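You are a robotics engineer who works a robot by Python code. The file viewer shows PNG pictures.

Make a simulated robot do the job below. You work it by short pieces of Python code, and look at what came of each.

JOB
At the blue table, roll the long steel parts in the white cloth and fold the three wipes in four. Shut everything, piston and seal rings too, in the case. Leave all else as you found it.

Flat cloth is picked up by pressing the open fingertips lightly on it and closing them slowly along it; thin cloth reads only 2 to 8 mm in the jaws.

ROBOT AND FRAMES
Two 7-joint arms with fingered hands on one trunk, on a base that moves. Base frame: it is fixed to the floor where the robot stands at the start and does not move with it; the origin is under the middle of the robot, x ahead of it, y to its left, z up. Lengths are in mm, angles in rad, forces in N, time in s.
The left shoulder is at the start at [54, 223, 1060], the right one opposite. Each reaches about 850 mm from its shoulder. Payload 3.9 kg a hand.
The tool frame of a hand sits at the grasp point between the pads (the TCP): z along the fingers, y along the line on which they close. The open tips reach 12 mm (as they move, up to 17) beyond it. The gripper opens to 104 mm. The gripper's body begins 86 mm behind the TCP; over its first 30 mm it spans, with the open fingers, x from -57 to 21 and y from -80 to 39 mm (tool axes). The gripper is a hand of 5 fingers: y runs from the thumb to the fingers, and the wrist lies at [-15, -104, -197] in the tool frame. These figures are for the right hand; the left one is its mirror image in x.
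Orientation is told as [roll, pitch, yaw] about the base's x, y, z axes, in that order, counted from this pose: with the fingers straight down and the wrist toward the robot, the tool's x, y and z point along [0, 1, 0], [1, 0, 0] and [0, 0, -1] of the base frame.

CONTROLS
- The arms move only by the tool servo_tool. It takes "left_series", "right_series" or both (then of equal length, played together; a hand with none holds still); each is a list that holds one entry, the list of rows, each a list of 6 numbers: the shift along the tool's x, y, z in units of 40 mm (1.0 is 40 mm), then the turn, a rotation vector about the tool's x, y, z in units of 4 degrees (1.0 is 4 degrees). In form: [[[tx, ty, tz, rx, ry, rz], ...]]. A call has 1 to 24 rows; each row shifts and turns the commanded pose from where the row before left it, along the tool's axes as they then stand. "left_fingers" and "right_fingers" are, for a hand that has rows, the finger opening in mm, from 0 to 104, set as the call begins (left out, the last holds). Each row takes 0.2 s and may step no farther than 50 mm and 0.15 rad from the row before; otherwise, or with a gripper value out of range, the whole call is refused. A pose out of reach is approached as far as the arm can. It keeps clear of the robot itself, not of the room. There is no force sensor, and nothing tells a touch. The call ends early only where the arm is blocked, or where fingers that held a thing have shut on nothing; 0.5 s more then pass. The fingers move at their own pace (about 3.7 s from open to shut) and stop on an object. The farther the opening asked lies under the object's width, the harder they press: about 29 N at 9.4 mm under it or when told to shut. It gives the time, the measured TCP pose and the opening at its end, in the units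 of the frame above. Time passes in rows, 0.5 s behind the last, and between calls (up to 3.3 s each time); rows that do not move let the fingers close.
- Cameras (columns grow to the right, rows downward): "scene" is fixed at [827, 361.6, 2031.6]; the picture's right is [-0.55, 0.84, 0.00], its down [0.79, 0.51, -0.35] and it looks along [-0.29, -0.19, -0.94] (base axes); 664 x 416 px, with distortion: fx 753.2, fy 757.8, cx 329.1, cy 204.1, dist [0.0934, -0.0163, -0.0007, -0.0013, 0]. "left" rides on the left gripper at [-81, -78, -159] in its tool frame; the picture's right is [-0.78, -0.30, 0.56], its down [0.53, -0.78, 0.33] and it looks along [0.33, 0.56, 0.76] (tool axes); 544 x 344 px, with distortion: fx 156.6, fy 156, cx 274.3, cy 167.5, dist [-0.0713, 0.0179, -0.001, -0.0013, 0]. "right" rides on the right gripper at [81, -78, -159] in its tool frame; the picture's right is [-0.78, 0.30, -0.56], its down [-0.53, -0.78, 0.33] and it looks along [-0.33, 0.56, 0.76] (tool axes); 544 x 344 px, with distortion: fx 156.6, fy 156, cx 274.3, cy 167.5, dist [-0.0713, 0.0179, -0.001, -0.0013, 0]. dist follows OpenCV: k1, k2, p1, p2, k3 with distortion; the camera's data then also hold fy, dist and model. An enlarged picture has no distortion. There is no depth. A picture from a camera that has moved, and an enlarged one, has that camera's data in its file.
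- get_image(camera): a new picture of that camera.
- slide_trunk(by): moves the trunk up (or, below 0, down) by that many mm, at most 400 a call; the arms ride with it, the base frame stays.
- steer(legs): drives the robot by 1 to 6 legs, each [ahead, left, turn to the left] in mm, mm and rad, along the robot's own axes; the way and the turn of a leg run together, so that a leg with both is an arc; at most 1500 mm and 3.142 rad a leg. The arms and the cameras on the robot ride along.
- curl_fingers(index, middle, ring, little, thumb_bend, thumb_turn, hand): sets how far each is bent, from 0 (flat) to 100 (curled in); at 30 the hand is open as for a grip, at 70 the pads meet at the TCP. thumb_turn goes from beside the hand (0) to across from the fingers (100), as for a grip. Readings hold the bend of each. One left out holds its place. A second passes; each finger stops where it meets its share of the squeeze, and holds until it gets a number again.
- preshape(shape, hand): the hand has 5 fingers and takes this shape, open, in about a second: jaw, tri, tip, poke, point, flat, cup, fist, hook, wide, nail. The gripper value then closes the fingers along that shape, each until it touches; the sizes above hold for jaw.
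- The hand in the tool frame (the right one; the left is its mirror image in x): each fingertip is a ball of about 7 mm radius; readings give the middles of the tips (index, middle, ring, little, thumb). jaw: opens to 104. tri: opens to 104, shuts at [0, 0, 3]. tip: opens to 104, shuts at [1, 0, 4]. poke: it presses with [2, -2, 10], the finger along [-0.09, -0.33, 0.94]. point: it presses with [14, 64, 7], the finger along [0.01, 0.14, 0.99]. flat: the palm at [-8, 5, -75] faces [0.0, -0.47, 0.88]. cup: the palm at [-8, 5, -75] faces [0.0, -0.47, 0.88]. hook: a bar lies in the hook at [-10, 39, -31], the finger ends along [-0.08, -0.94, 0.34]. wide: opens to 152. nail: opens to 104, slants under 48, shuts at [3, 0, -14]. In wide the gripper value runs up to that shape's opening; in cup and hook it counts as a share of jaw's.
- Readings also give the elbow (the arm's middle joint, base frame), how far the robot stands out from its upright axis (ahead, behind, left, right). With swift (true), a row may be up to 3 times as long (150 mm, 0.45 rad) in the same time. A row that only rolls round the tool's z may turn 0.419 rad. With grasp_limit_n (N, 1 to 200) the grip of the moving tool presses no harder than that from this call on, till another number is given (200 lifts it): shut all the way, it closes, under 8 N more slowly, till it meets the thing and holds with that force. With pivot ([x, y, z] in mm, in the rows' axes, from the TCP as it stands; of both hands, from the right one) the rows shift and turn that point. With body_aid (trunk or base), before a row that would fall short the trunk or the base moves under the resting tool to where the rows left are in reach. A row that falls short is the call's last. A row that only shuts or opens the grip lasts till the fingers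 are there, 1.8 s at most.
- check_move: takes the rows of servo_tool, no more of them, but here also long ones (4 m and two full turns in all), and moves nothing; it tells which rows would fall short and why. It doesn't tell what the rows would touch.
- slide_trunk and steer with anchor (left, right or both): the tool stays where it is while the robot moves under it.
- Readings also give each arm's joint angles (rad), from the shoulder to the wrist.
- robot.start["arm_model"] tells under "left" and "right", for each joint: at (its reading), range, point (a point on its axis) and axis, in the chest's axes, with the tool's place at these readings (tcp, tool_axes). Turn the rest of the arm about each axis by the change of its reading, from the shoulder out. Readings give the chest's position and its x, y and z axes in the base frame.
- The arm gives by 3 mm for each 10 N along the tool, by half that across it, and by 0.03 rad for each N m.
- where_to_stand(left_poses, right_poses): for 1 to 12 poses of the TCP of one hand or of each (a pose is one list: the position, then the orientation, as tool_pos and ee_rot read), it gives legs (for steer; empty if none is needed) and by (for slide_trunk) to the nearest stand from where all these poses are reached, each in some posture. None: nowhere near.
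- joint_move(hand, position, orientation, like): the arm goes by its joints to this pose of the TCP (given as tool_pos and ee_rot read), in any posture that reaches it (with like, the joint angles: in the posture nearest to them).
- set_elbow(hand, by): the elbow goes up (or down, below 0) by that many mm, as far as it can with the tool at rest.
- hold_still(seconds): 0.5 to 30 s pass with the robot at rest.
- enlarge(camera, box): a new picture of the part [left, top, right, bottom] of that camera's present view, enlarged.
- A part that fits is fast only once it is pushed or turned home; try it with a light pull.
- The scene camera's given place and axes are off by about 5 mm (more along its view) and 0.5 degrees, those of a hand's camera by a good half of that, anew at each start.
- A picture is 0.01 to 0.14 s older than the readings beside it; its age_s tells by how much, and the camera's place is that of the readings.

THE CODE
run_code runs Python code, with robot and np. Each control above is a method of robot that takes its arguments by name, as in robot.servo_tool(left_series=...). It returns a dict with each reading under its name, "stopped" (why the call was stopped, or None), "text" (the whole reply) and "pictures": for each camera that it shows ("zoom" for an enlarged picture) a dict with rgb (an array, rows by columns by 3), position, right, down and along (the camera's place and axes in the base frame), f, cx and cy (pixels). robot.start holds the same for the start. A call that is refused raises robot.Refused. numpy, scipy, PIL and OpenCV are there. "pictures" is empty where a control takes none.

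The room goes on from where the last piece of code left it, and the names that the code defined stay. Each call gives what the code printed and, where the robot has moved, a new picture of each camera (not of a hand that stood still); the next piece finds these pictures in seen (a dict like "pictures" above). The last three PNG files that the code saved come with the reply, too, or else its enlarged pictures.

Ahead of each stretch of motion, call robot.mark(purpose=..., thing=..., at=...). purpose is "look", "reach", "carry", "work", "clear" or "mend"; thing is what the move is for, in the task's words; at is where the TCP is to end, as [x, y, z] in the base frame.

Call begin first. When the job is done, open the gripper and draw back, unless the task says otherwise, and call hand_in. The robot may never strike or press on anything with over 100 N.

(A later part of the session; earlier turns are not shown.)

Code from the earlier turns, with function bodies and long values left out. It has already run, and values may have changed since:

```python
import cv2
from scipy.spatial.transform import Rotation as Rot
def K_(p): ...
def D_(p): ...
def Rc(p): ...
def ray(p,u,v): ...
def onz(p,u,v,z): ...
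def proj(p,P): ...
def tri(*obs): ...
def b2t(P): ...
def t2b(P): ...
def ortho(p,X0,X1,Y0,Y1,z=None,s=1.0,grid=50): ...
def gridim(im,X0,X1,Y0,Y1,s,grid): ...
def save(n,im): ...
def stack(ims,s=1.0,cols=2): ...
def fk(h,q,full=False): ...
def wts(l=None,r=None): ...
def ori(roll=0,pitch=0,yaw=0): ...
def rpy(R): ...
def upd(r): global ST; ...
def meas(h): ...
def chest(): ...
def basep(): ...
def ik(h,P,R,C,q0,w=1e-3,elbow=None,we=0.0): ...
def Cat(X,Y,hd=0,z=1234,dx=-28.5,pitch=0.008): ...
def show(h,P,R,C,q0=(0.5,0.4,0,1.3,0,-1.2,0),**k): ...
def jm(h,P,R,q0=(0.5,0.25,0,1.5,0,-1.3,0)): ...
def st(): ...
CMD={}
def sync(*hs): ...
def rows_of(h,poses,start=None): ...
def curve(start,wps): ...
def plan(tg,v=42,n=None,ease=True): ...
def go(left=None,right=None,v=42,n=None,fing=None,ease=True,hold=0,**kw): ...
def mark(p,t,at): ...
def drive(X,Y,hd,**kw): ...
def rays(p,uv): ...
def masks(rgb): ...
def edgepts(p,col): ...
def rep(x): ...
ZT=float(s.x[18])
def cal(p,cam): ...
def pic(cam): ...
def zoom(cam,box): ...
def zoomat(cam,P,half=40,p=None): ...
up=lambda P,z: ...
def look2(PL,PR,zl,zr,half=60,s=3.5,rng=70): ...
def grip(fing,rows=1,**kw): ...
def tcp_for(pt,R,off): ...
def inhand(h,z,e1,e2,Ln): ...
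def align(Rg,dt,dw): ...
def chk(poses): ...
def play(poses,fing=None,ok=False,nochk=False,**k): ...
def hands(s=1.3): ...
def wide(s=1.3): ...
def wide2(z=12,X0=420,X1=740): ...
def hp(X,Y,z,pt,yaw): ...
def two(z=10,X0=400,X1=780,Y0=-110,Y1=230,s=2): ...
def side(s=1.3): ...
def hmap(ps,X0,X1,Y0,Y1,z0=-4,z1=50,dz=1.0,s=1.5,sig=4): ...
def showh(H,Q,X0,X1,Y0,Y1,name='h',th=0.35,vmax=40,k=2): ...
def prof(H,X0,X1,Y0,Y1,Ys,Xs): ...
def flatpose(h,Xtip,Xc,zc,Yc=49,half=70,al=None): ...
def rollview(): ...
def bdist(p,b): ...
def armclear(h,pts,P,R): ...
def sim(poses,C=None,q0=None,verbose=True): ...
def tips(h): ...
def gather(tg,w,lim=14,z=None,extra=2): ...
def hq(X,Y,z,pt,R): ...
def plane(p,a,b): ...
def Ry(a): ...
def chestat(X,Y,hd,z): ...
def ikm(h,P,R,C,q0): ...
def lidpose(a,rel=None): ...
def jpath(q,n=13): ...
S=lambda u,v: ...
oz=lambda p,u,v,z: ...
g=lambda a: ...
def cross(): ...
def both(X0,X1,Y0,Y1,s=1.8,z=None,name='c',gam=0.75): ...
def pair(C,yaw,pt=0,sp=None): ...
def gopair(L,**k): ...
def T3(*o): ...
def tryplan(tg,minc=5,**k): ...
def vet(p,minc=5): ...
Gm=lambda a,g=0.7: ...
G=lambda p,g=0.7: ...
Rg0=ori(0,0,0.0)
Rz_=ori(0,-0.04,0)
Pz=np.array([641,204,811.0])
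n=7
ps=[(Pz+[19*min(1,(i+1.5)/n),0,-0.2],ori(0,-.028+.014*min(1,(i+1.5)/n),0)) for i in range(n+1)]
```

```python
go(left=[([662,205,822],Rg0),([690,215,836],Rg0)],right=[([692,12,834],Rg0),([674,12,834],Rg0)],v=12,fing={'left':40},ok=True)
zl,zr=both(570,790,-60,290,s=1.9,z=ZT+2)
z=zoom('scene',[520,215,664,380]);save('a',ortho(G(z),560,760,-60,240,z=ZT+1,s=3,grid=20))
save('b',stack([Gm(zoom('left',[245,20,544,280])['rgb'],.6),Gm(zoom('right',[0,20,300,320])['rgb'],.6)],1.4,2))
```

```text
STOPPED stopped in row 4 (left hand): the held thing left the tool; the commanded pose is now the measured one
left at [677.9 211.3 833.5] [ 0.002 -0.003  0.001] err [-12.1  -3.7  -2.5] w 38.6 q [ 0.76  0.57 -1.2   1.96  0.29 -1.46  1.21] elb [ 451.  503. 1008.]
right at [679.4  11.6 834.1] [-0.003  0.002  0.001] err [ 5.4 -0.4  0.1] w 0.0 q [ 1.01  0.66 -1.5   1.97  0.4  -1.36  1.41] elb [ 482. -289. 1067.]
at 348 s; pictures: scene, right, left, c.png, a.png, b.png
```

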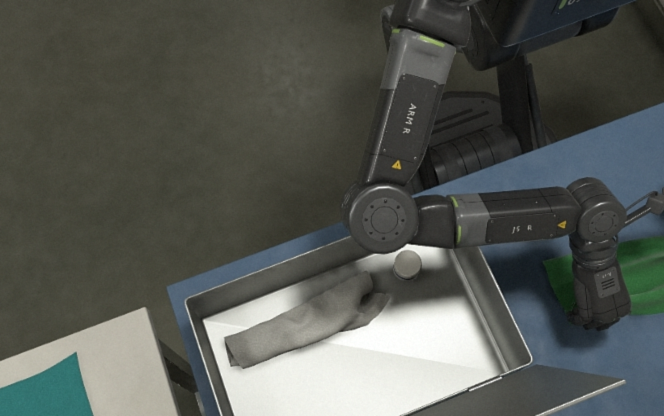

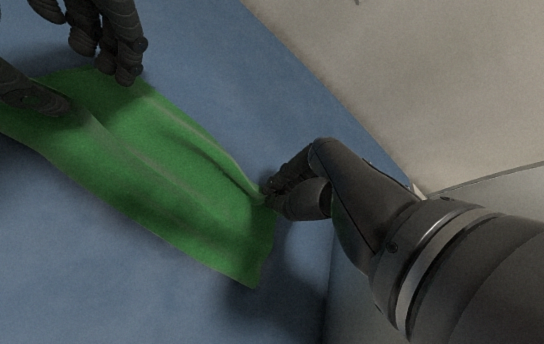

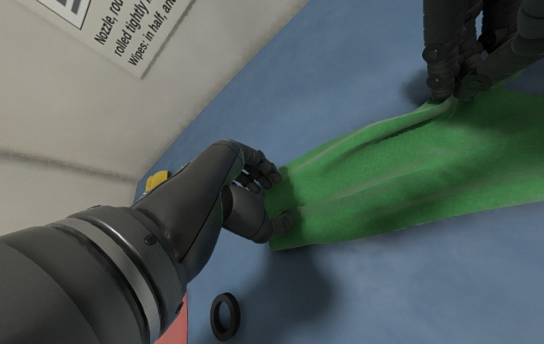

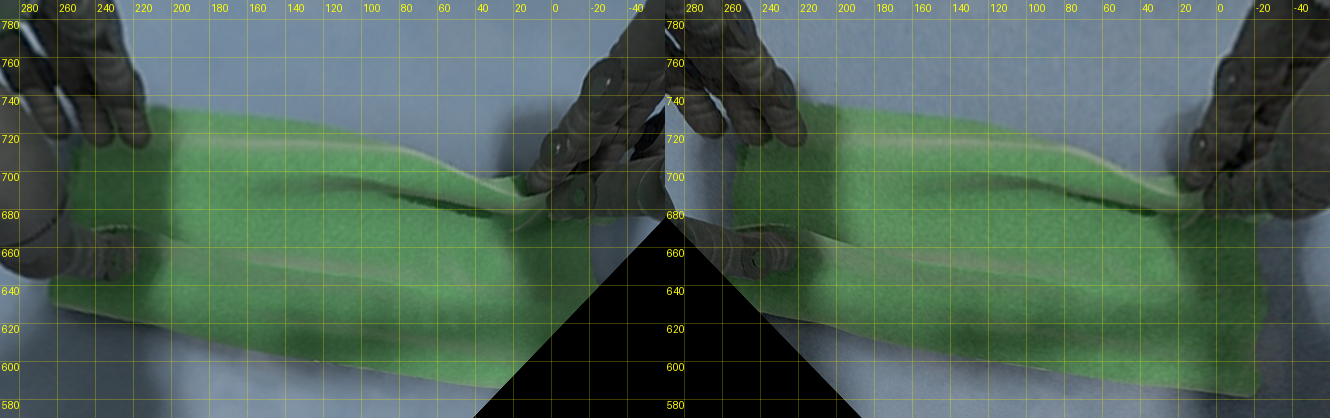

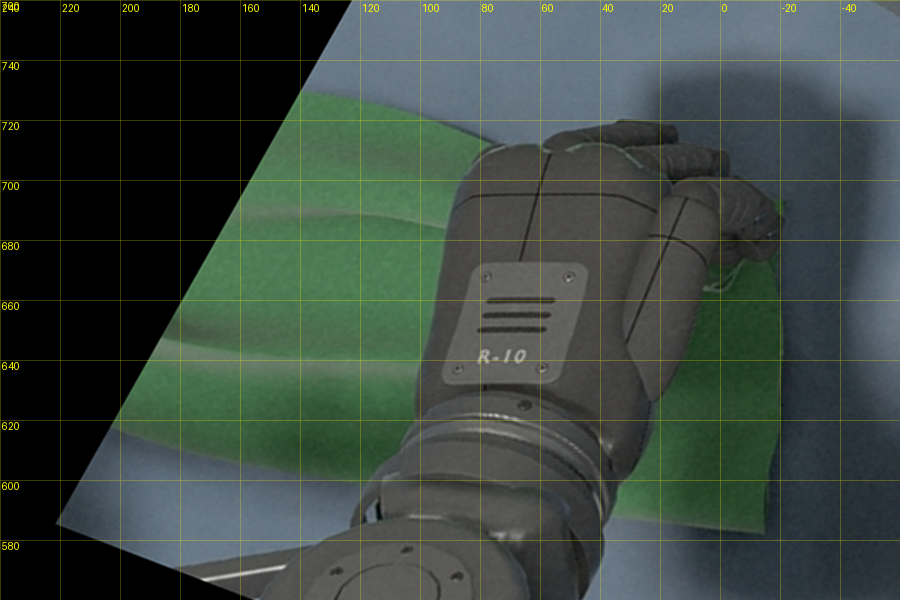

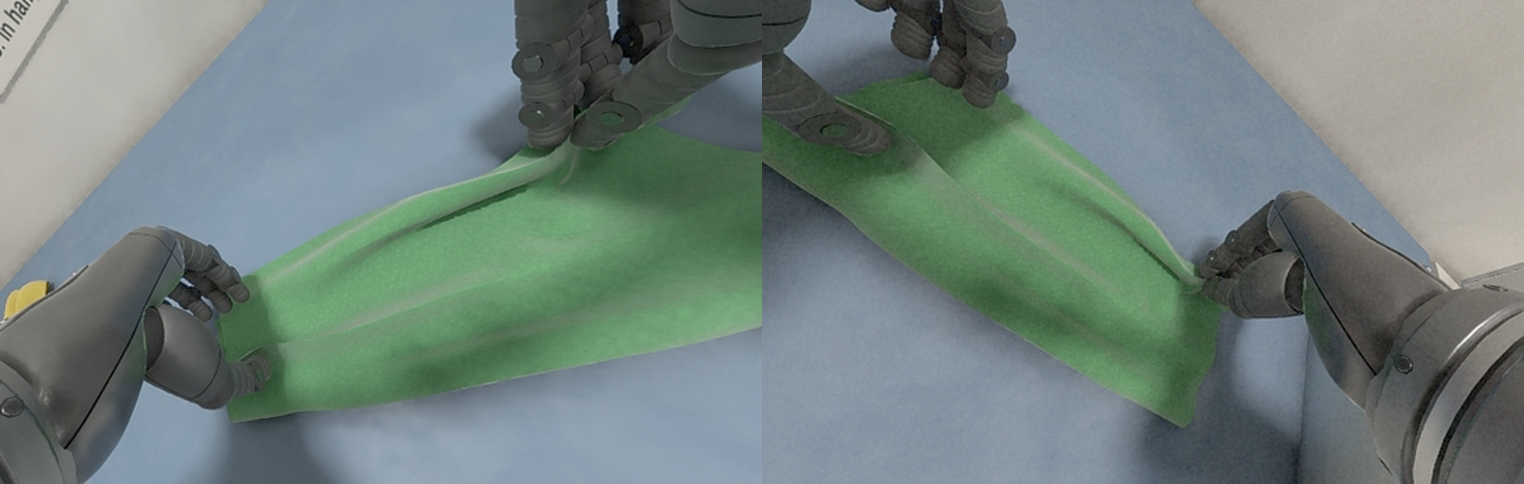

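```python
mark('mend','green wipe',[668,222,817])
PL=np.array([667,222,817.0])
go(left=[(PL+[1,-2,10],Rg0),(PL,Rg0)],v=10,ok=True)
grip({'left':0},grasp_limit_n=12,ok=True)
go(left=[(PL+[0,-2,35],Rg0)],right=[([680,13,858],Rg0)],v=14,ok=True)
print(tips('left'))
zl,zr=both(570,790,-60,290,s=1.9,z=ZT+2)
save('b',stack([Gm(zoom('left',[245,20,544,280])['rgb'],.6),Gm(zoom('right',[0,20,300,320])['rgb'],.6)],1.4,2))
```

```text
left at [666.7 222.  816.9] [ 0.002 -0.003  0.001] err [-0.3 -0.  -0.1] w 38.6 q [ 0.71  0.61 -1.21  1.97  0.25 -1.42  1.22] elb [ 438.  513. 1004.]
left at [666.9 221.9 817.8] [ 0.002 -0.003  0.001] err [-0.1 -0.1  0.8] w 0.0 q [ 0.71  0.61 -1.21  1.98  0.25 -1.42  1.22] elb [ 438.  513. 1004.]
left at [667.1 220.3 852.4] [ 0.002 -0.003  0.001] err [0.1 0.3 0.4] w 0.0 q [ 0.76  0.61 -1.17  2.04  0.31 -1.51  1.2 ] elb [ 447.  513. 1012.]
right at [680.3  12.7 857.8] [-0.002  0.004  0.001] err [ 0.3 -0.3 -0.2] w 0.0 q [ 1.04  0.66 -1.46  2.01  0.45 -1.4   1.4 ] elb [ 486. -291. 1076.]
[[671.5 213.  847.8]
 [672.1 231.7 848.1]
 [667.4 248.1 852.3]
 [669.2 262.8 863.9]
 [658.  220.8 848.9]]
at 353 s; pictures: scene, right, left, c.png, b.png
```

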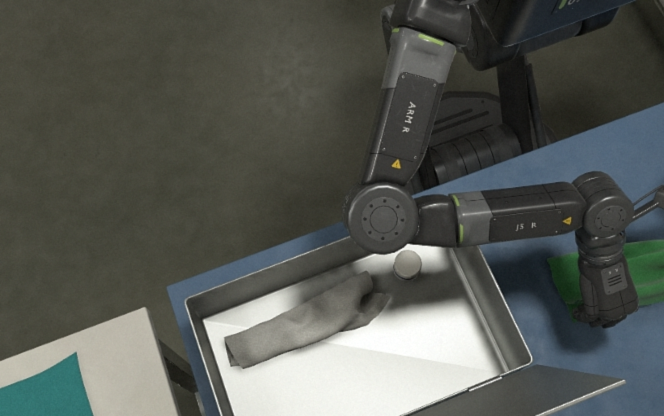

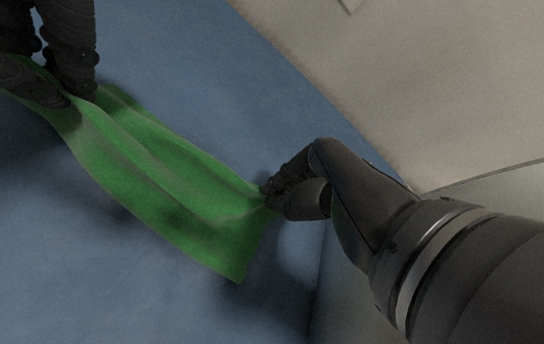

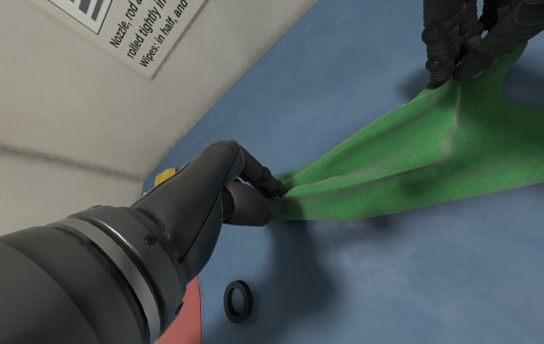

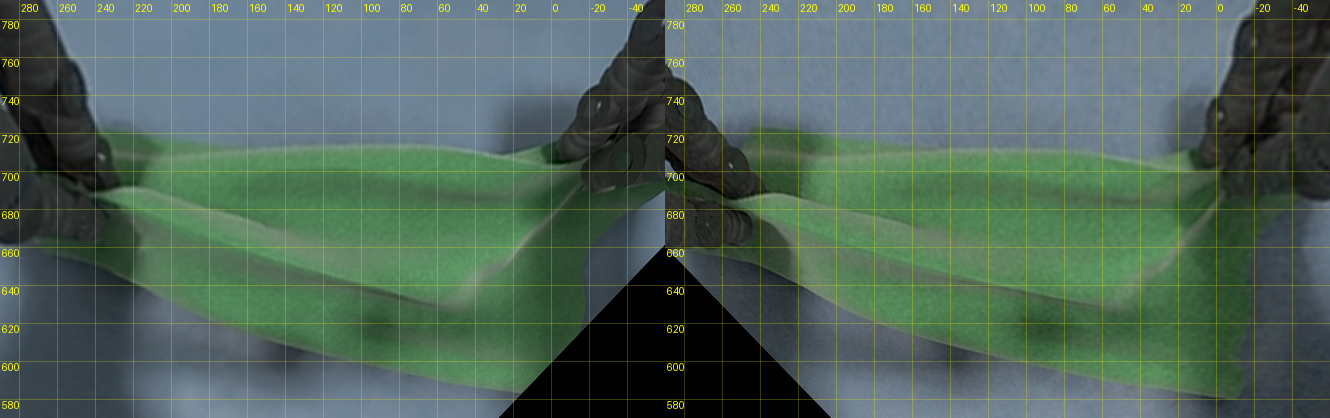

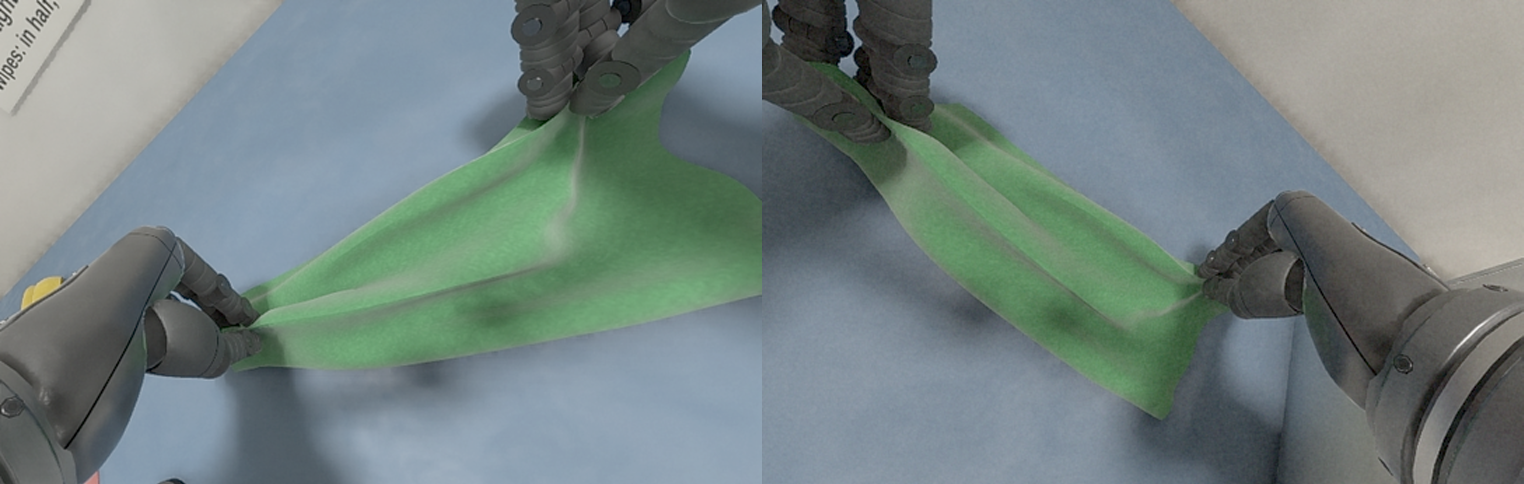

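```python
tg={'left':[([668,220,890],Rg0),([668,220,950],Rg0),([668,220,1005],Rg0)],'right':[([674,14,925],Rg0),([668,15,1015],Rg0),([668,15,1085],Rg0)]}
p=tryplan(tg,v=32);play(p)
z=zoom('scene',[520,150,664,380]);save('a',Gm(z['rgb']))
save('b',stack([Gm(zoom('left',[245,0,544,344])['rgb'],.6),Gm(zoom('right',[0,0,320,344])['rgb'],.6)],1.4,2))
```

```text
left q [ 1.02  0.56 -0.98  2.18  0.64 -1.85  1.16] q4 2.05 2.18 elb [ 500.  500. 1070.] ikerr 0.0 {}
right q [ 1.44  0.63 -1.16  2.15  0.98 -1.81  1.32] q4 2.04 2.18 elb [ 529. -283. 1180.] ikerr 0.0 {'case': 64}
left at [ 667.6  219.7 1004.6] [ 0.002 -0.003  0.001] err [-0.4 -0.3 -0.4] w 0.0 q [ 1.02  0.56 -0.98  2.18  0.63 -1.85  1.16] elb [ 502.  501. 1071.]
right at [ 667.7   14.7 1085. ] [0.    0.002 0.001] err [-0.3 -0.3  0. ] w 0.0 q [ 1.44  0.63 -1.15  2.16  0.99 -1.81  1.32] elb [ 527. -283. 1181.]
at 356 s; pictures: scene, right, left, a.png, b.png
```

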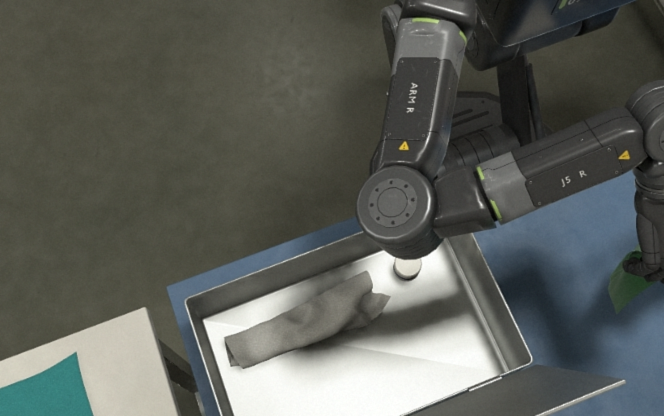

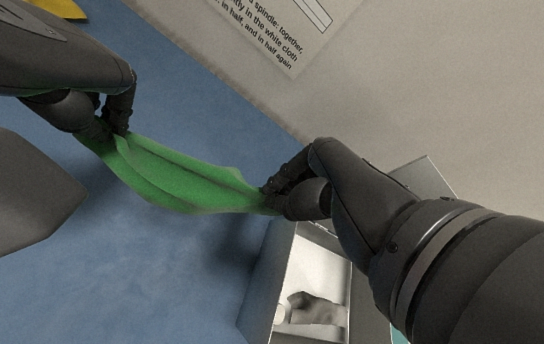

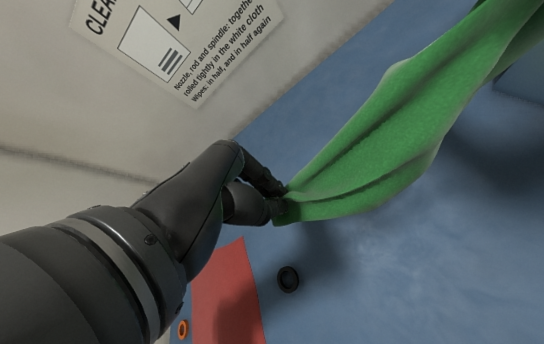

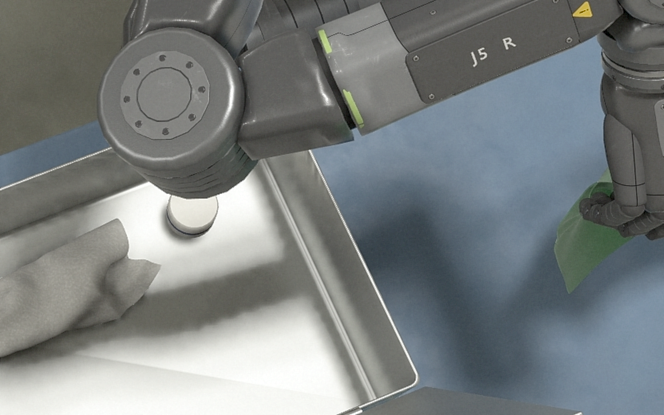

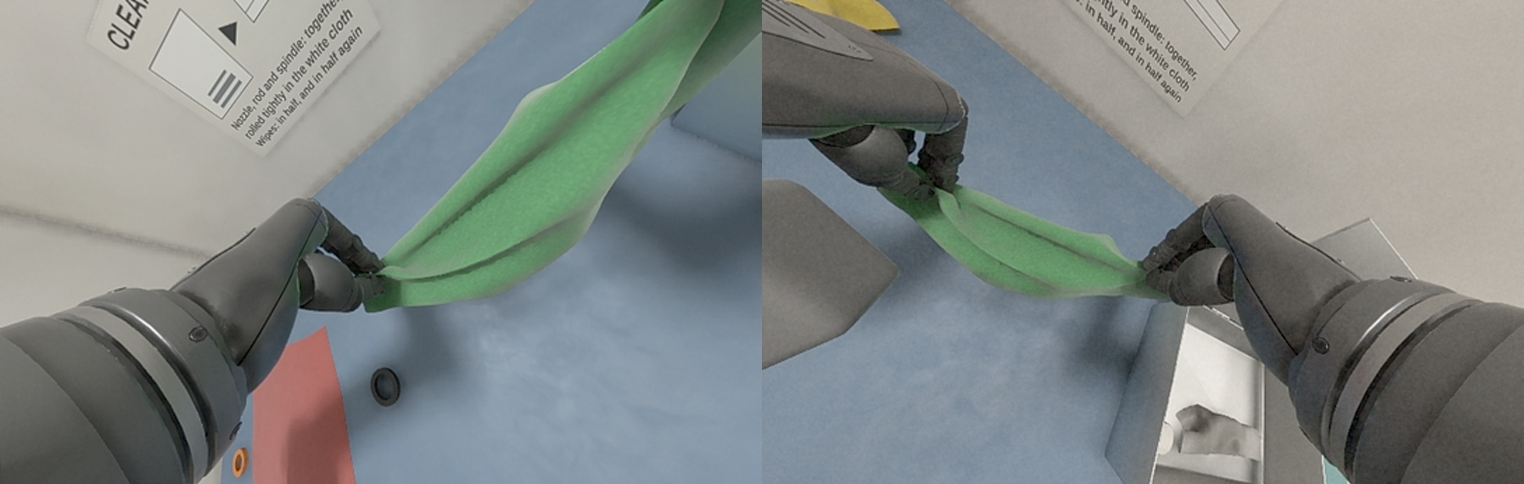

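```python
Rq=lambda p,y=0:ori(0,p,y)
tg={'left':[([672,226,975],Rq(.1)),([712,228,915],Rq(.2,.1)),([765,228,868],Rq(.25,.2)),([812,228,835],Rq(.25,.25))],
    'right':[([676,16,1052],Rq(.1)),([745,18,975],Rq(.2,.1)),([825,18,895],Rq(.25,.2)),([892,18,838],Rq(.25,.25))]}
p=tryplan(tg,v=30);play(p)
zl,zr=both(560,940,-80,300,s=1.75,z=ZT+2)
z=zoom('scene',[520,170,664,416]);save('a',ortho(G(z),560,860,-80,240,z=ZT+1,s=2.4,grid=20))
```

```text
left q [ 0.99  0.3  -1.04  1.21  0.6  -1.42  1.  ] q4 1.21 2.14 elb [ 522.  420. 1044.] ikerr 0.0 {}
right q [ 1.25  0.08 -1.26  0.52  1.08 -1.03  0.2 ] q4 0.52 2.11 elb [ 566. -114. 1110.] ikerr 0.0 {'lid': 20}
left at [811.4 228.2 834.3] [0.002 0.253 0.245] err [-0.6  0.2 -0.7] w 0.0 q [ 0.99  0.3  -1.04  1.23  0.59 -1.43  1.  ] elb [ 521.  422. 1042.]
right at [891.4  17.9 838.2] [0.002 0.248 0.249] err [-0.6 -0.1  0.2] w 0.0 q [ 1.24  0.11 -1.25  0.58  1.06 -1.04  0.23] elb [ 564. -123. 1107.]
at 360 s; pictures: scene, right, left, c.png, a.png
```

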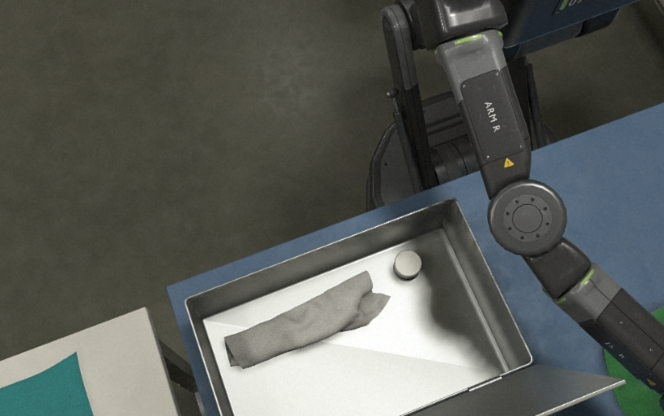

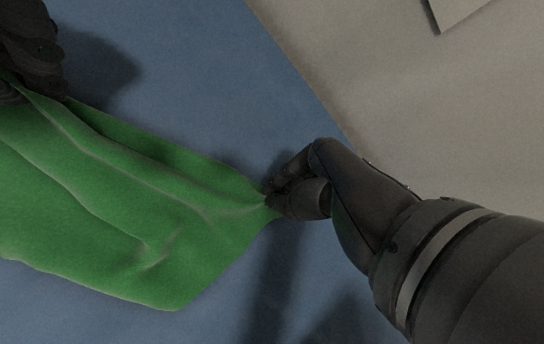

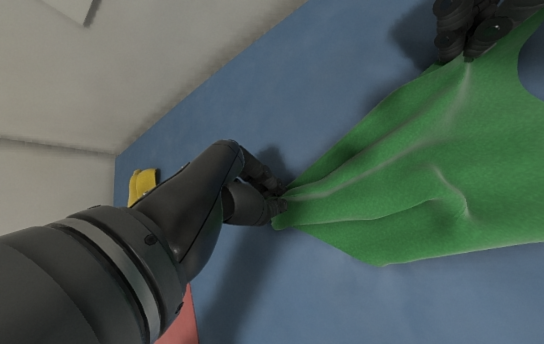

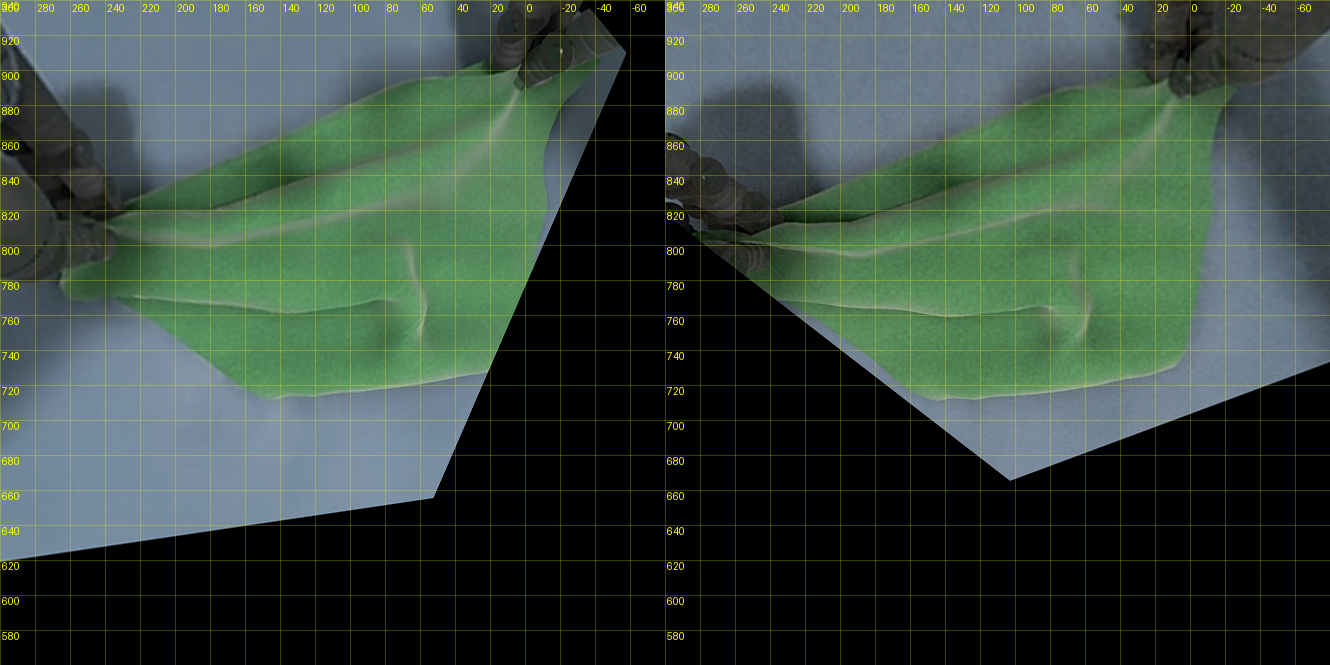

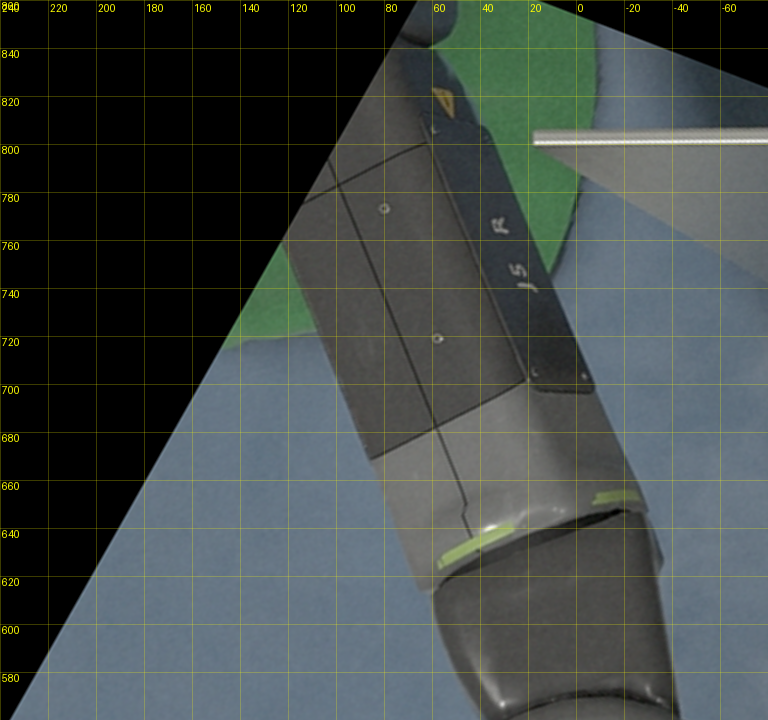

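```python
play({'left':[CMD['left']]},fing={'left':50},ok=True)
tg={'left':[([812,250,862],ori(0,.2,.2)),([790,310,900],ori(-.3,.1,.1)),([755,330,930],ori(-.6,0,0)),([740,320,935],ori(-.8,0,0))],
    'right':[([875,20,885],Rq(.2,.2)),([825,35,975],Rq(.1,.1)),([775,45,1080],Rq(0,0)),([750,50,1175],Rq(0,0))]}
p=tryplan(tg,v=36);play(p,ok=True)
z=zoom('scene',[520,150,664,416]);save('a',Gm(z['rgb']))
save('b',stack([Gm(zoom('left',[245,0,544,344])['rgb'],.6),Gm(zoom('right',[120,80,360,300])['rgb'],.6)],1.4,2))
```

```text
left at [811.4 228.4 834.3] [0.002 0.253 0.245] err [-0.6  0.4 -0.7] w 49.4 q [ 0.99  0.3  -1.04  1.23  0.59 -1.43  1.  ] elb [ 521.  422. 1042.]
left q [ 0.49  0.94 -0.57  1.77  1.37 -0.73  0.63] q4 1.28 1.77 elb [ 361.  599. 1042.] ikerr 0.0 {}
right q [ 1.61  0.4  -1.08  1.71  1.02 -1.83  1.09] q4 0.75 1.74 elb [ 564. -219. 1228.] ikerr 0.0 {'lid': 20}
left at [738.9 320.3 935.2] [-0.798  0.    -0.001] err [-1.1  0.3  0.2] w 49.4 q [ 0.5   0.95 -0.59  1.78  1.36 -0.73  0.65] elb [ 361.  602. 1045.]
right at [ 749.    49.9 1175.4] [-0.002  0.     0.004] err [-1.  -0.1  0.4] w 0.0 q [ 1.64  0.43 -1.12  1.71  1.06 -1.79  1.1 ] elb [ 559. -225. 1238.]
at 365 s; pictures: scene, right, left, a.png, b.png
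```

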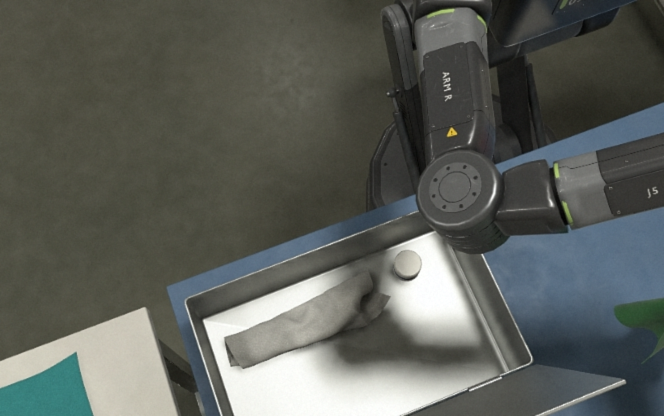

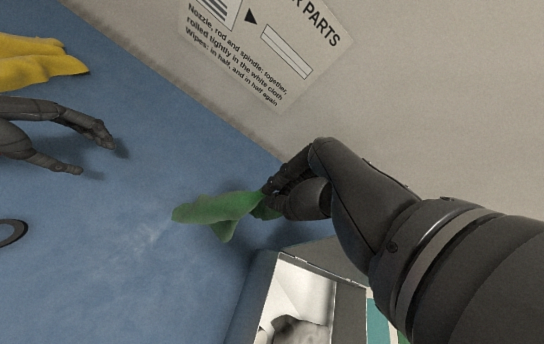

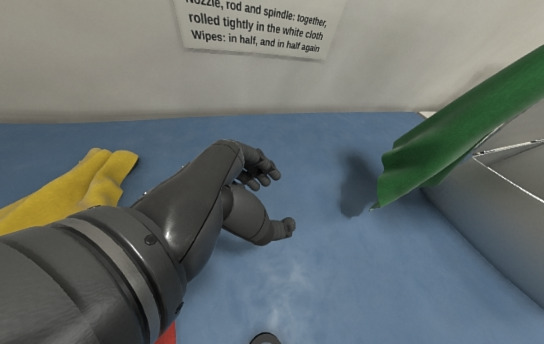

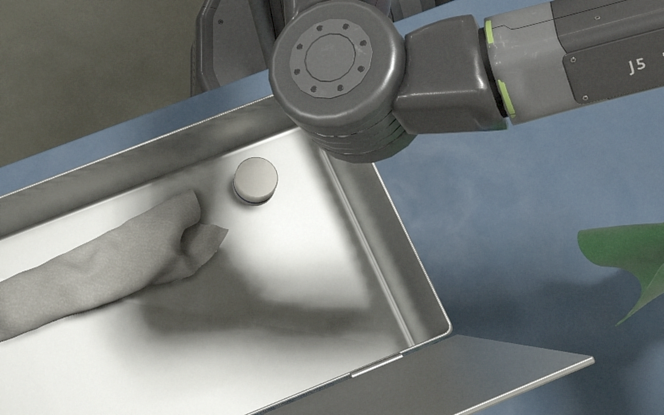

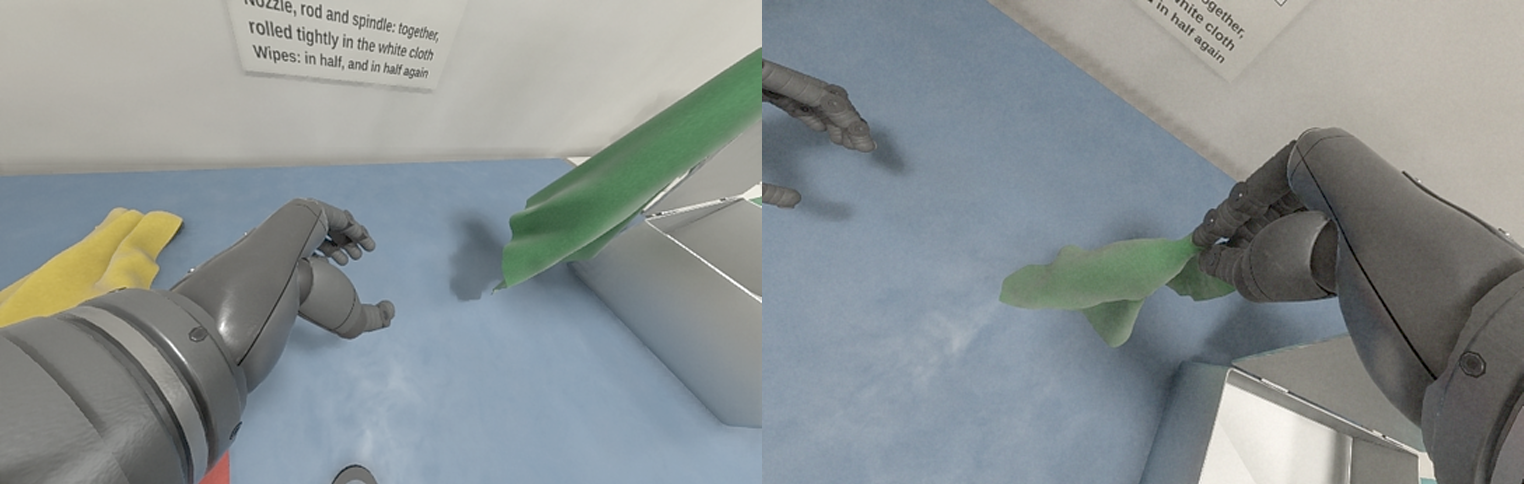

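```python
zl=zoom('left',[350,40,544,230]);zl2=zoom('left',[355,130,455,225]);zr=zoom('right',[160,165,300,255]);zs=zoom('scene',[600,275,664,380])
save('a',stack([Gm(zl['rgb'],.6),Gm(zl2['rgb'],.6)],1.45,2));save('b',cv2.resize(Gm(zr['rgb'],.6),None,fx=2,fy=2,interpolation=cv2.INTER_CUBIC));save('c',cv2.resize(Gm(zs['rgb'],.6),None,fx=1.6,fy=1.6,interpolation=cv2.INTER_CUBIC))
```

```text
at 369 s; pictures: a.png, b.png, c.png
```

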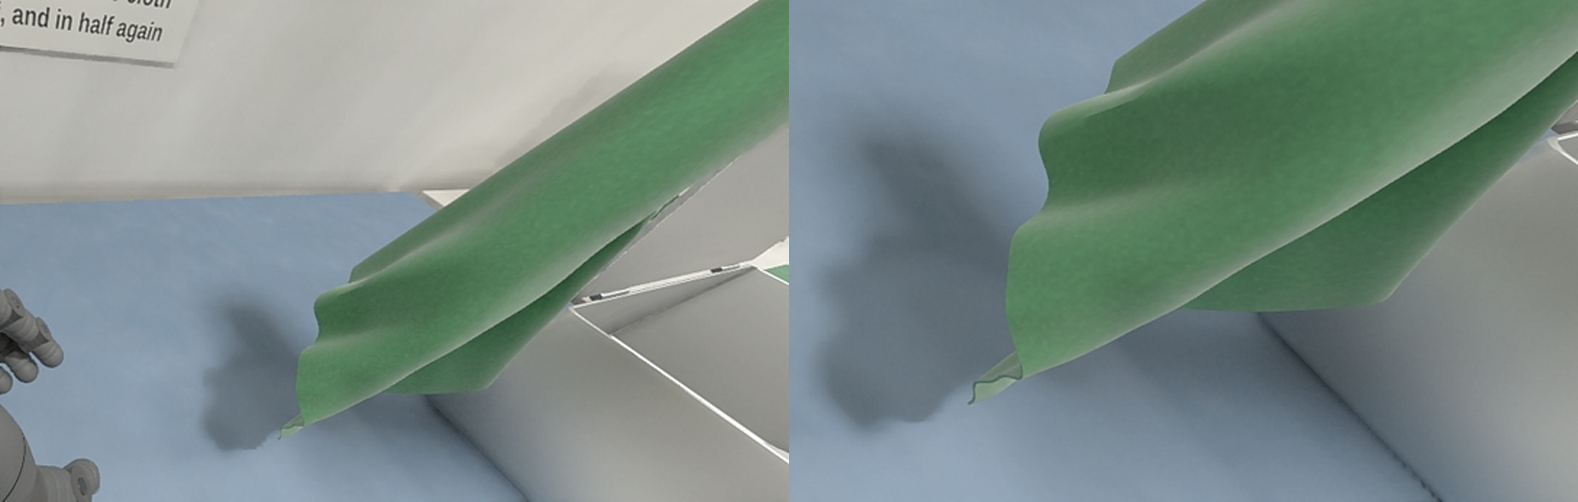

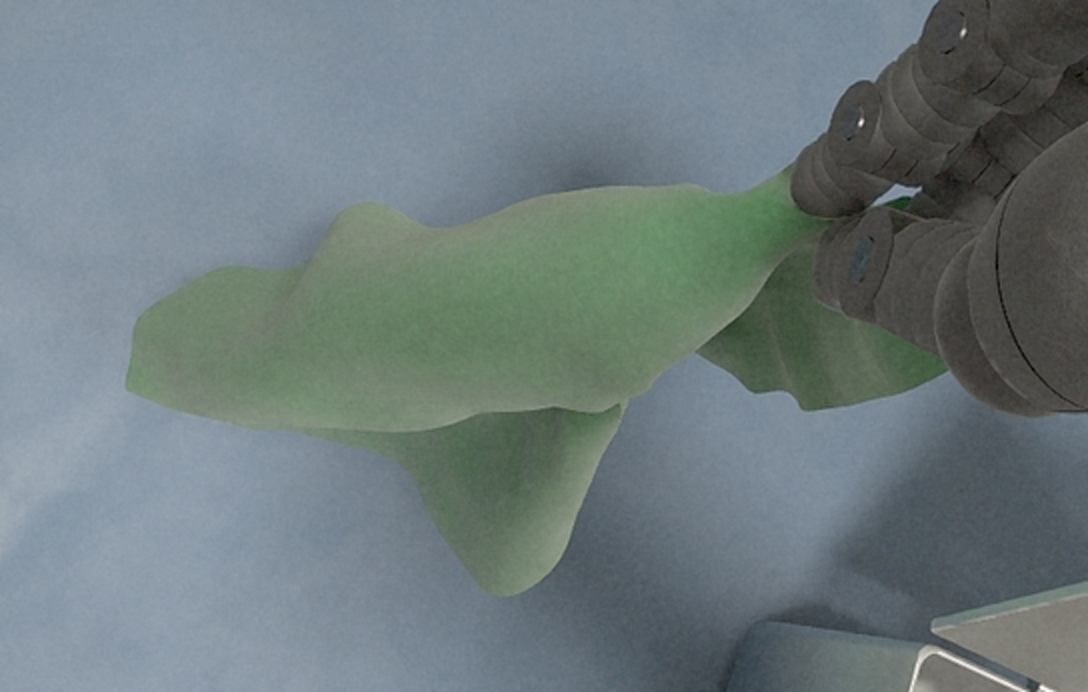

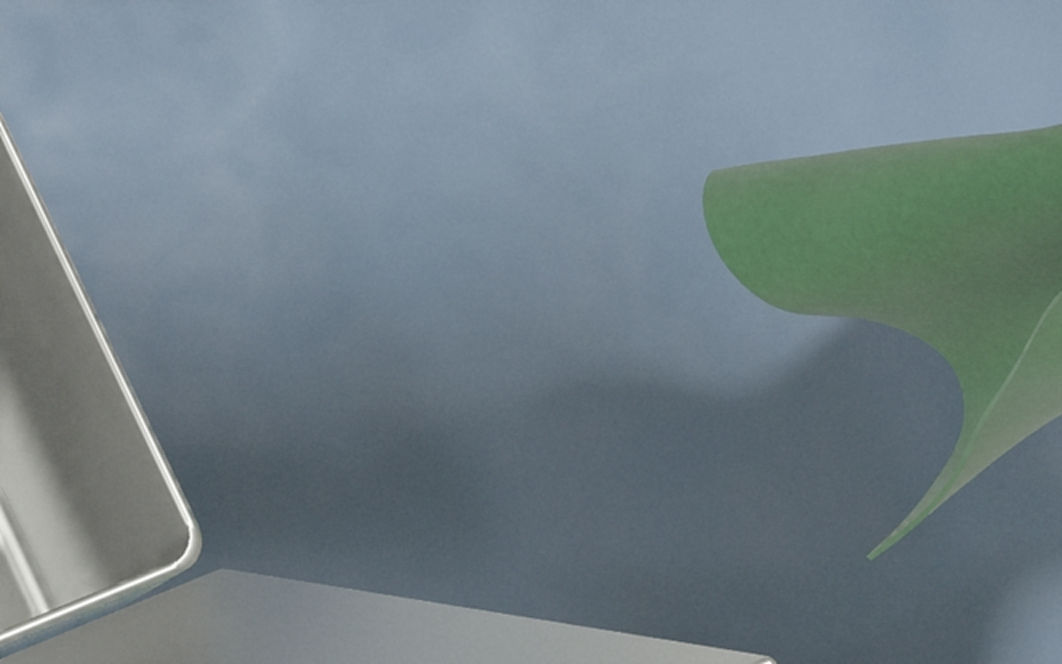

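```python
L2=lambda u,v:(zl2,(u-789)/1.45,v/1.45);R2=lambda u,v:(zr,u/2,v/2);S2=lambda u,v:(zs,u/1.6,v/1.6)
Lp=dict(A=(1115,62),B=(1043,128),C=(1015,235),D=(1022,375),E=(970,403),F=(1385,300))
Rp_=dict(a=(127,385),b=(140,315),c=(225,268),d=(365,203),lobe=(505,595),e=(805,410))
for k,v in Lp.items():
    print(k,[(j,)+tuple(map(lambda x:np.round(x),T3(L2(*v),R2(*w)))) for j,w in Rp_.items() if T3(L2(*v),R2(*w))[1][0]<6])
print('lobe',T3(L2(*Lp['F']),S2(708,175)))
for z in (900,920,940): print(oz(*S2(870,557),z).round())
for nm,v in Lp.items():
    o,d=ray(*L2(*v));o=b2t(o);d=b2t(d)-b2t(np.zeros(3))
    out=[]
    for Lr in (252,):
        c=np.array([749,50,1172]);b=d@(o-c);disc=b*b-((o-c)@(o-c)-Lr**2)
        out.append(None if disc<0 else [(o+d*(-b+s*np.sqrt(disc))).round() for s in (-1,1)])
    print(nm,out)
```

```text
A [('d', array([772., 111., 970.]), array([2., 2.]))]
B [('d', array([777., 108., 936.]), array([1., 1.]))]
C [('c', array([746., 132., 918.]), array([0., 0.])), ('e', array([ 860., -198.,  673.]), array([3., 3.]))]
D [('a', array([708., 136., 889.]), array([0., 0.]))]
E [('a', array([710., 136., 862.]), array([1., 1.]))]
F [('lobe', array([692.,   5., 921.]), array([1., 1.]))]
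lobe (array([692.8,   8.1, 922.3]), [2.0, 2.0])
[786.  10. 900.]
[786.   2. 920.]
[786.  -7. 940.]
A [[array([ 710.,  264., 1045.]), array([809.,  26., 928.])]]
B [[array([ 716.,  251., 1023.]), array([783.,  90., 926.])]]
C [None]
D [None]
E [None]
F [[array([ 673.,  250., 1039.]), array([690.,  21., 929.])]]
at 369 s; pictures: none, as the robot has not moved
```

```python
p=tryplan({'right':[([745,60,1178],ori(0,0,1.6))]},v=30);play(p,ok=True)
upd(robot.hold_still(seconds=0.8))
zl=zoom('left',[330,40,544,240]);zl2=zoom('left',[335,120,455,230]);zr=zoom('right',[150,140,320,280]);zs=zoom('scene',[590,275,664,390])
save('a',stack([Gm(zl['rgb'],.6),Gm(zl2['rgb'],.6)],1.45,2));save('b',cv2.resize(Gm(zr['rgb'],.6),None,fx=2,fy=2,interpolation=cv2.INTER_CUBIC));save('c',Gm(zs['rgb'],.6))
```

```text
right q [ 1.54  0.36 -0.89  1.23  1.73 -1.69 -0.66] q4 1.23 1.71 elb [ 567. -206. 1210.] ikerr 0.0 {'lid': 61}
right at [ 744.6   60.3 1178.6] [0.    0.002 1.6  ] err [-0.4  0.3  0.6] w 0.0 q [ 1.54  0.37 -0.91  1.24  1.75 -1.68 -0.66] elb [ 565. -208. 1213.]
at 375 s; pictures: scene, right, a.png, b.png, c.png
```

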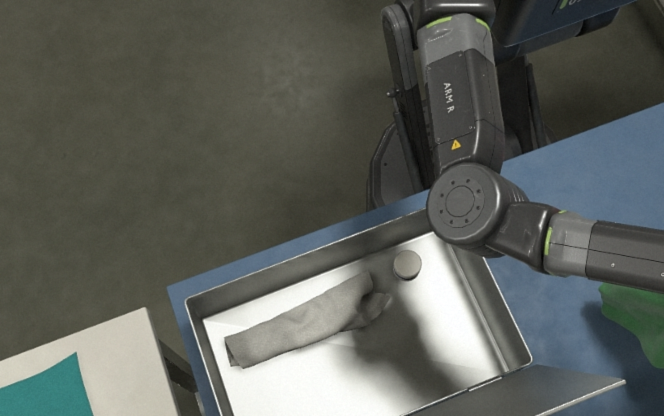

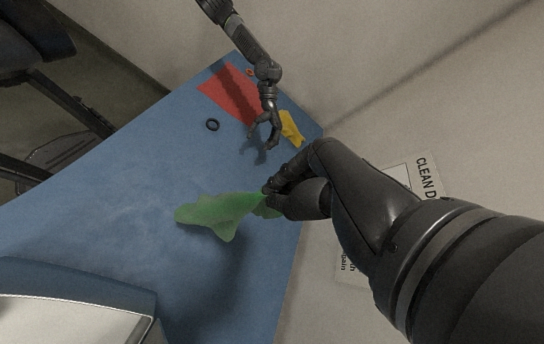

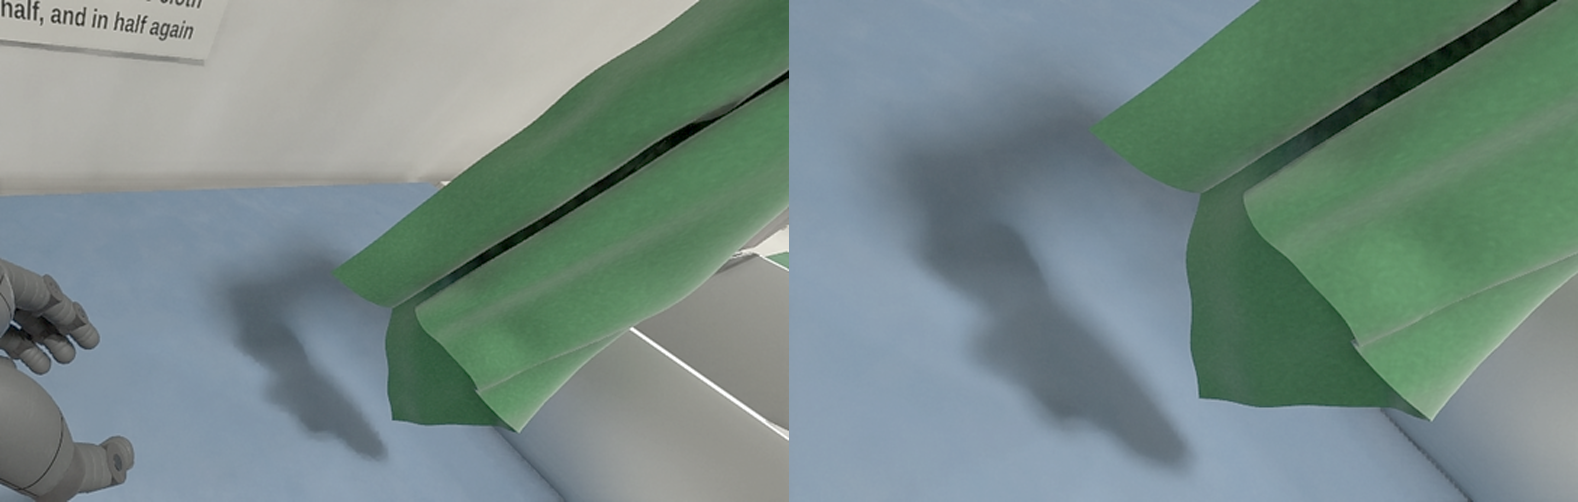

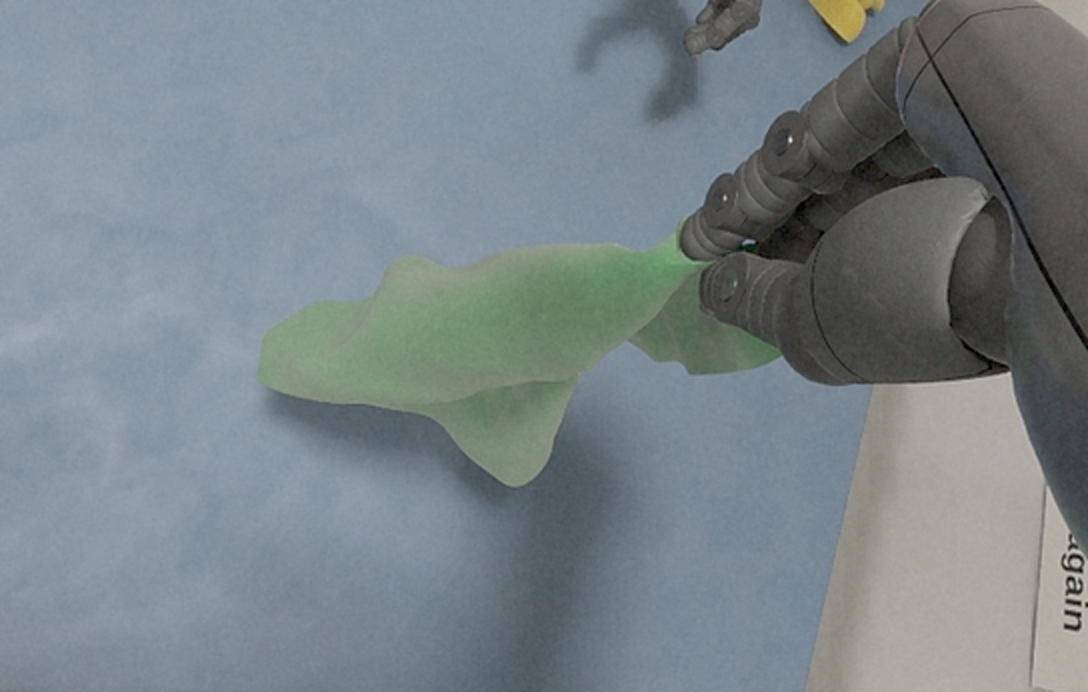

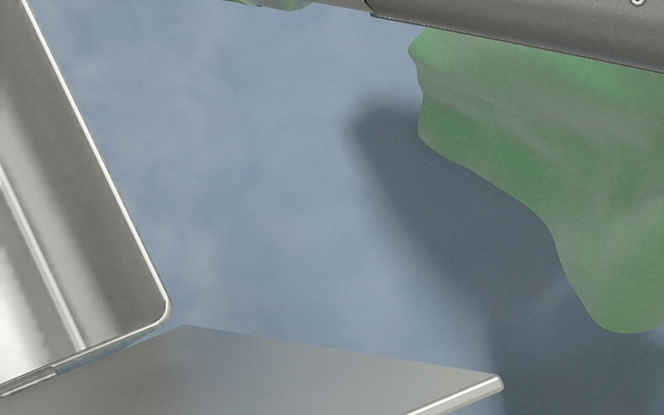

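```python
def rayT(p,u,v):
    o,d=ray(p,u,v);return b2t(o),b2t(d)-b2t(np.zeros(3))
o,d=rayT(*L2(1090,130))
Rz=Rot.from_euler('z',1.596).as_matrix()
for z in (900,915,930,945):
    Pq=np.array([786,10-(z-900)*0.425,z]);Pn=np.array([744.6,60.3,1178.6])+Rz@(Pq-[749,49.9,1175.4])
    v=Pn-o;print(z,Pn.round(),np.linalg.norm(v-d*(v@d)).round(1),(o+d*(v@d)).round())
for nm,uv in dict(f=(1200,192),g=(1245,197),low=(1200,398),h=(1430,418)).items():
    o_,d_=rayT(*L2(*uv));print(nm,[(o_+d_*(z-o_[2])/d_[2]).round() for z in (930,900,830)])
print(T3(L2(1090,130),R2(780,355)),T3(L2(1200,192),R2(632,342)),T3(L2(1090,130),R2(695,373)))
```

```text
900 [784.  98. 903.] 29.7 [797.  90. 928.]
915 [790.  98. 918.] 14.3 [795.  94. 931.]
930 [796.  99. 933.] 3.1 [793.  97. 933.]
945 [803.  99. 948.] 17.2 [792. 101. 935.]
f [array([755.,  66., 930.]), array([771.,  12., 900.]), array([ 808., -116.,  830.])]
g [array([748.,  45., 930.]), array([763., -14., 900.]), array([ 798., -150.,  830.])]
low [array([681., 150., 930.]), array([684., 110., 900.]), array([692.,  16., 830.])]
h [array([654.,  66., 930.]), array([652.,  11., 900.]), array([ 648., -118.,  830.])]
(array([830.6, 115.5, 970.9]), [52.9, 52.9]) (array([776.1,  93. , 955. ]), [30.8, 30.8]) (array([823. ,  96. , 944.4]), [31.0, 31.0])
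at 375 s; pictures: none, as the robot has not moved
```

```python
RL=ori(-0.7,0,0)
p=tryplan({'right':[([690,60,1178],ori(0,0,2.6))],'left':[([688,205,975],RL)]},v=26);play(p,fing={'left':56},ok=True)
upd(robot.hold_still(seconds=1.0))
zl=zoom('left',[245,60,480,300]);zr=zoom('right',[150,110,350,280]);zs=zoom('scene',[560,215,664,350])
save('a',cv2.resize(Gm(zl['rgb'],.6),None,fx=2,fy=2,interpolation=cv2.INTER_CUBIC));save('b',cv2.resize(Gm(zr['rgb'],.6),None,fx=2,fy=2,interpolation=cv2.INTER_CUBIC));save('c',Gm(zs['rgb'],.6))
```

```text
right q [ 1.74  0.25 -1.27  1.01  2.22 -2.01 -1.53] q4 1.01 1.22 elb [ 573. -166. 1268.] ikerr 0.0 {'lid': 57}
left q [ 0.58  0.77 -0.67  2.12  0.83 -1.04  1.18] q4 1.79 2.12 elb [ 397.  561. 1017.] ikerr 0.0 {}
right at [ 689.4   60.  1178.9] [0.002 0.    2.601] err [-0.6 -0.   0.9] w 0.0 q [ 1.78  0.26 -1.34  1.02  2.27 -1.98 -1.56] elb [ 569. -170. 1279.]
left at [686.9 205.6 975.2] [-0.703  0.002  0.001] err [-1.1  0.6  0.2] w 54.8 q [ 0.6   0.78 -0.69  2.13  0.82 -1.03  1.2 ] elb [ 397.  565. 1021.]
at 380 s; pictures: scene, right, left, a.png, b.png, c.png
```

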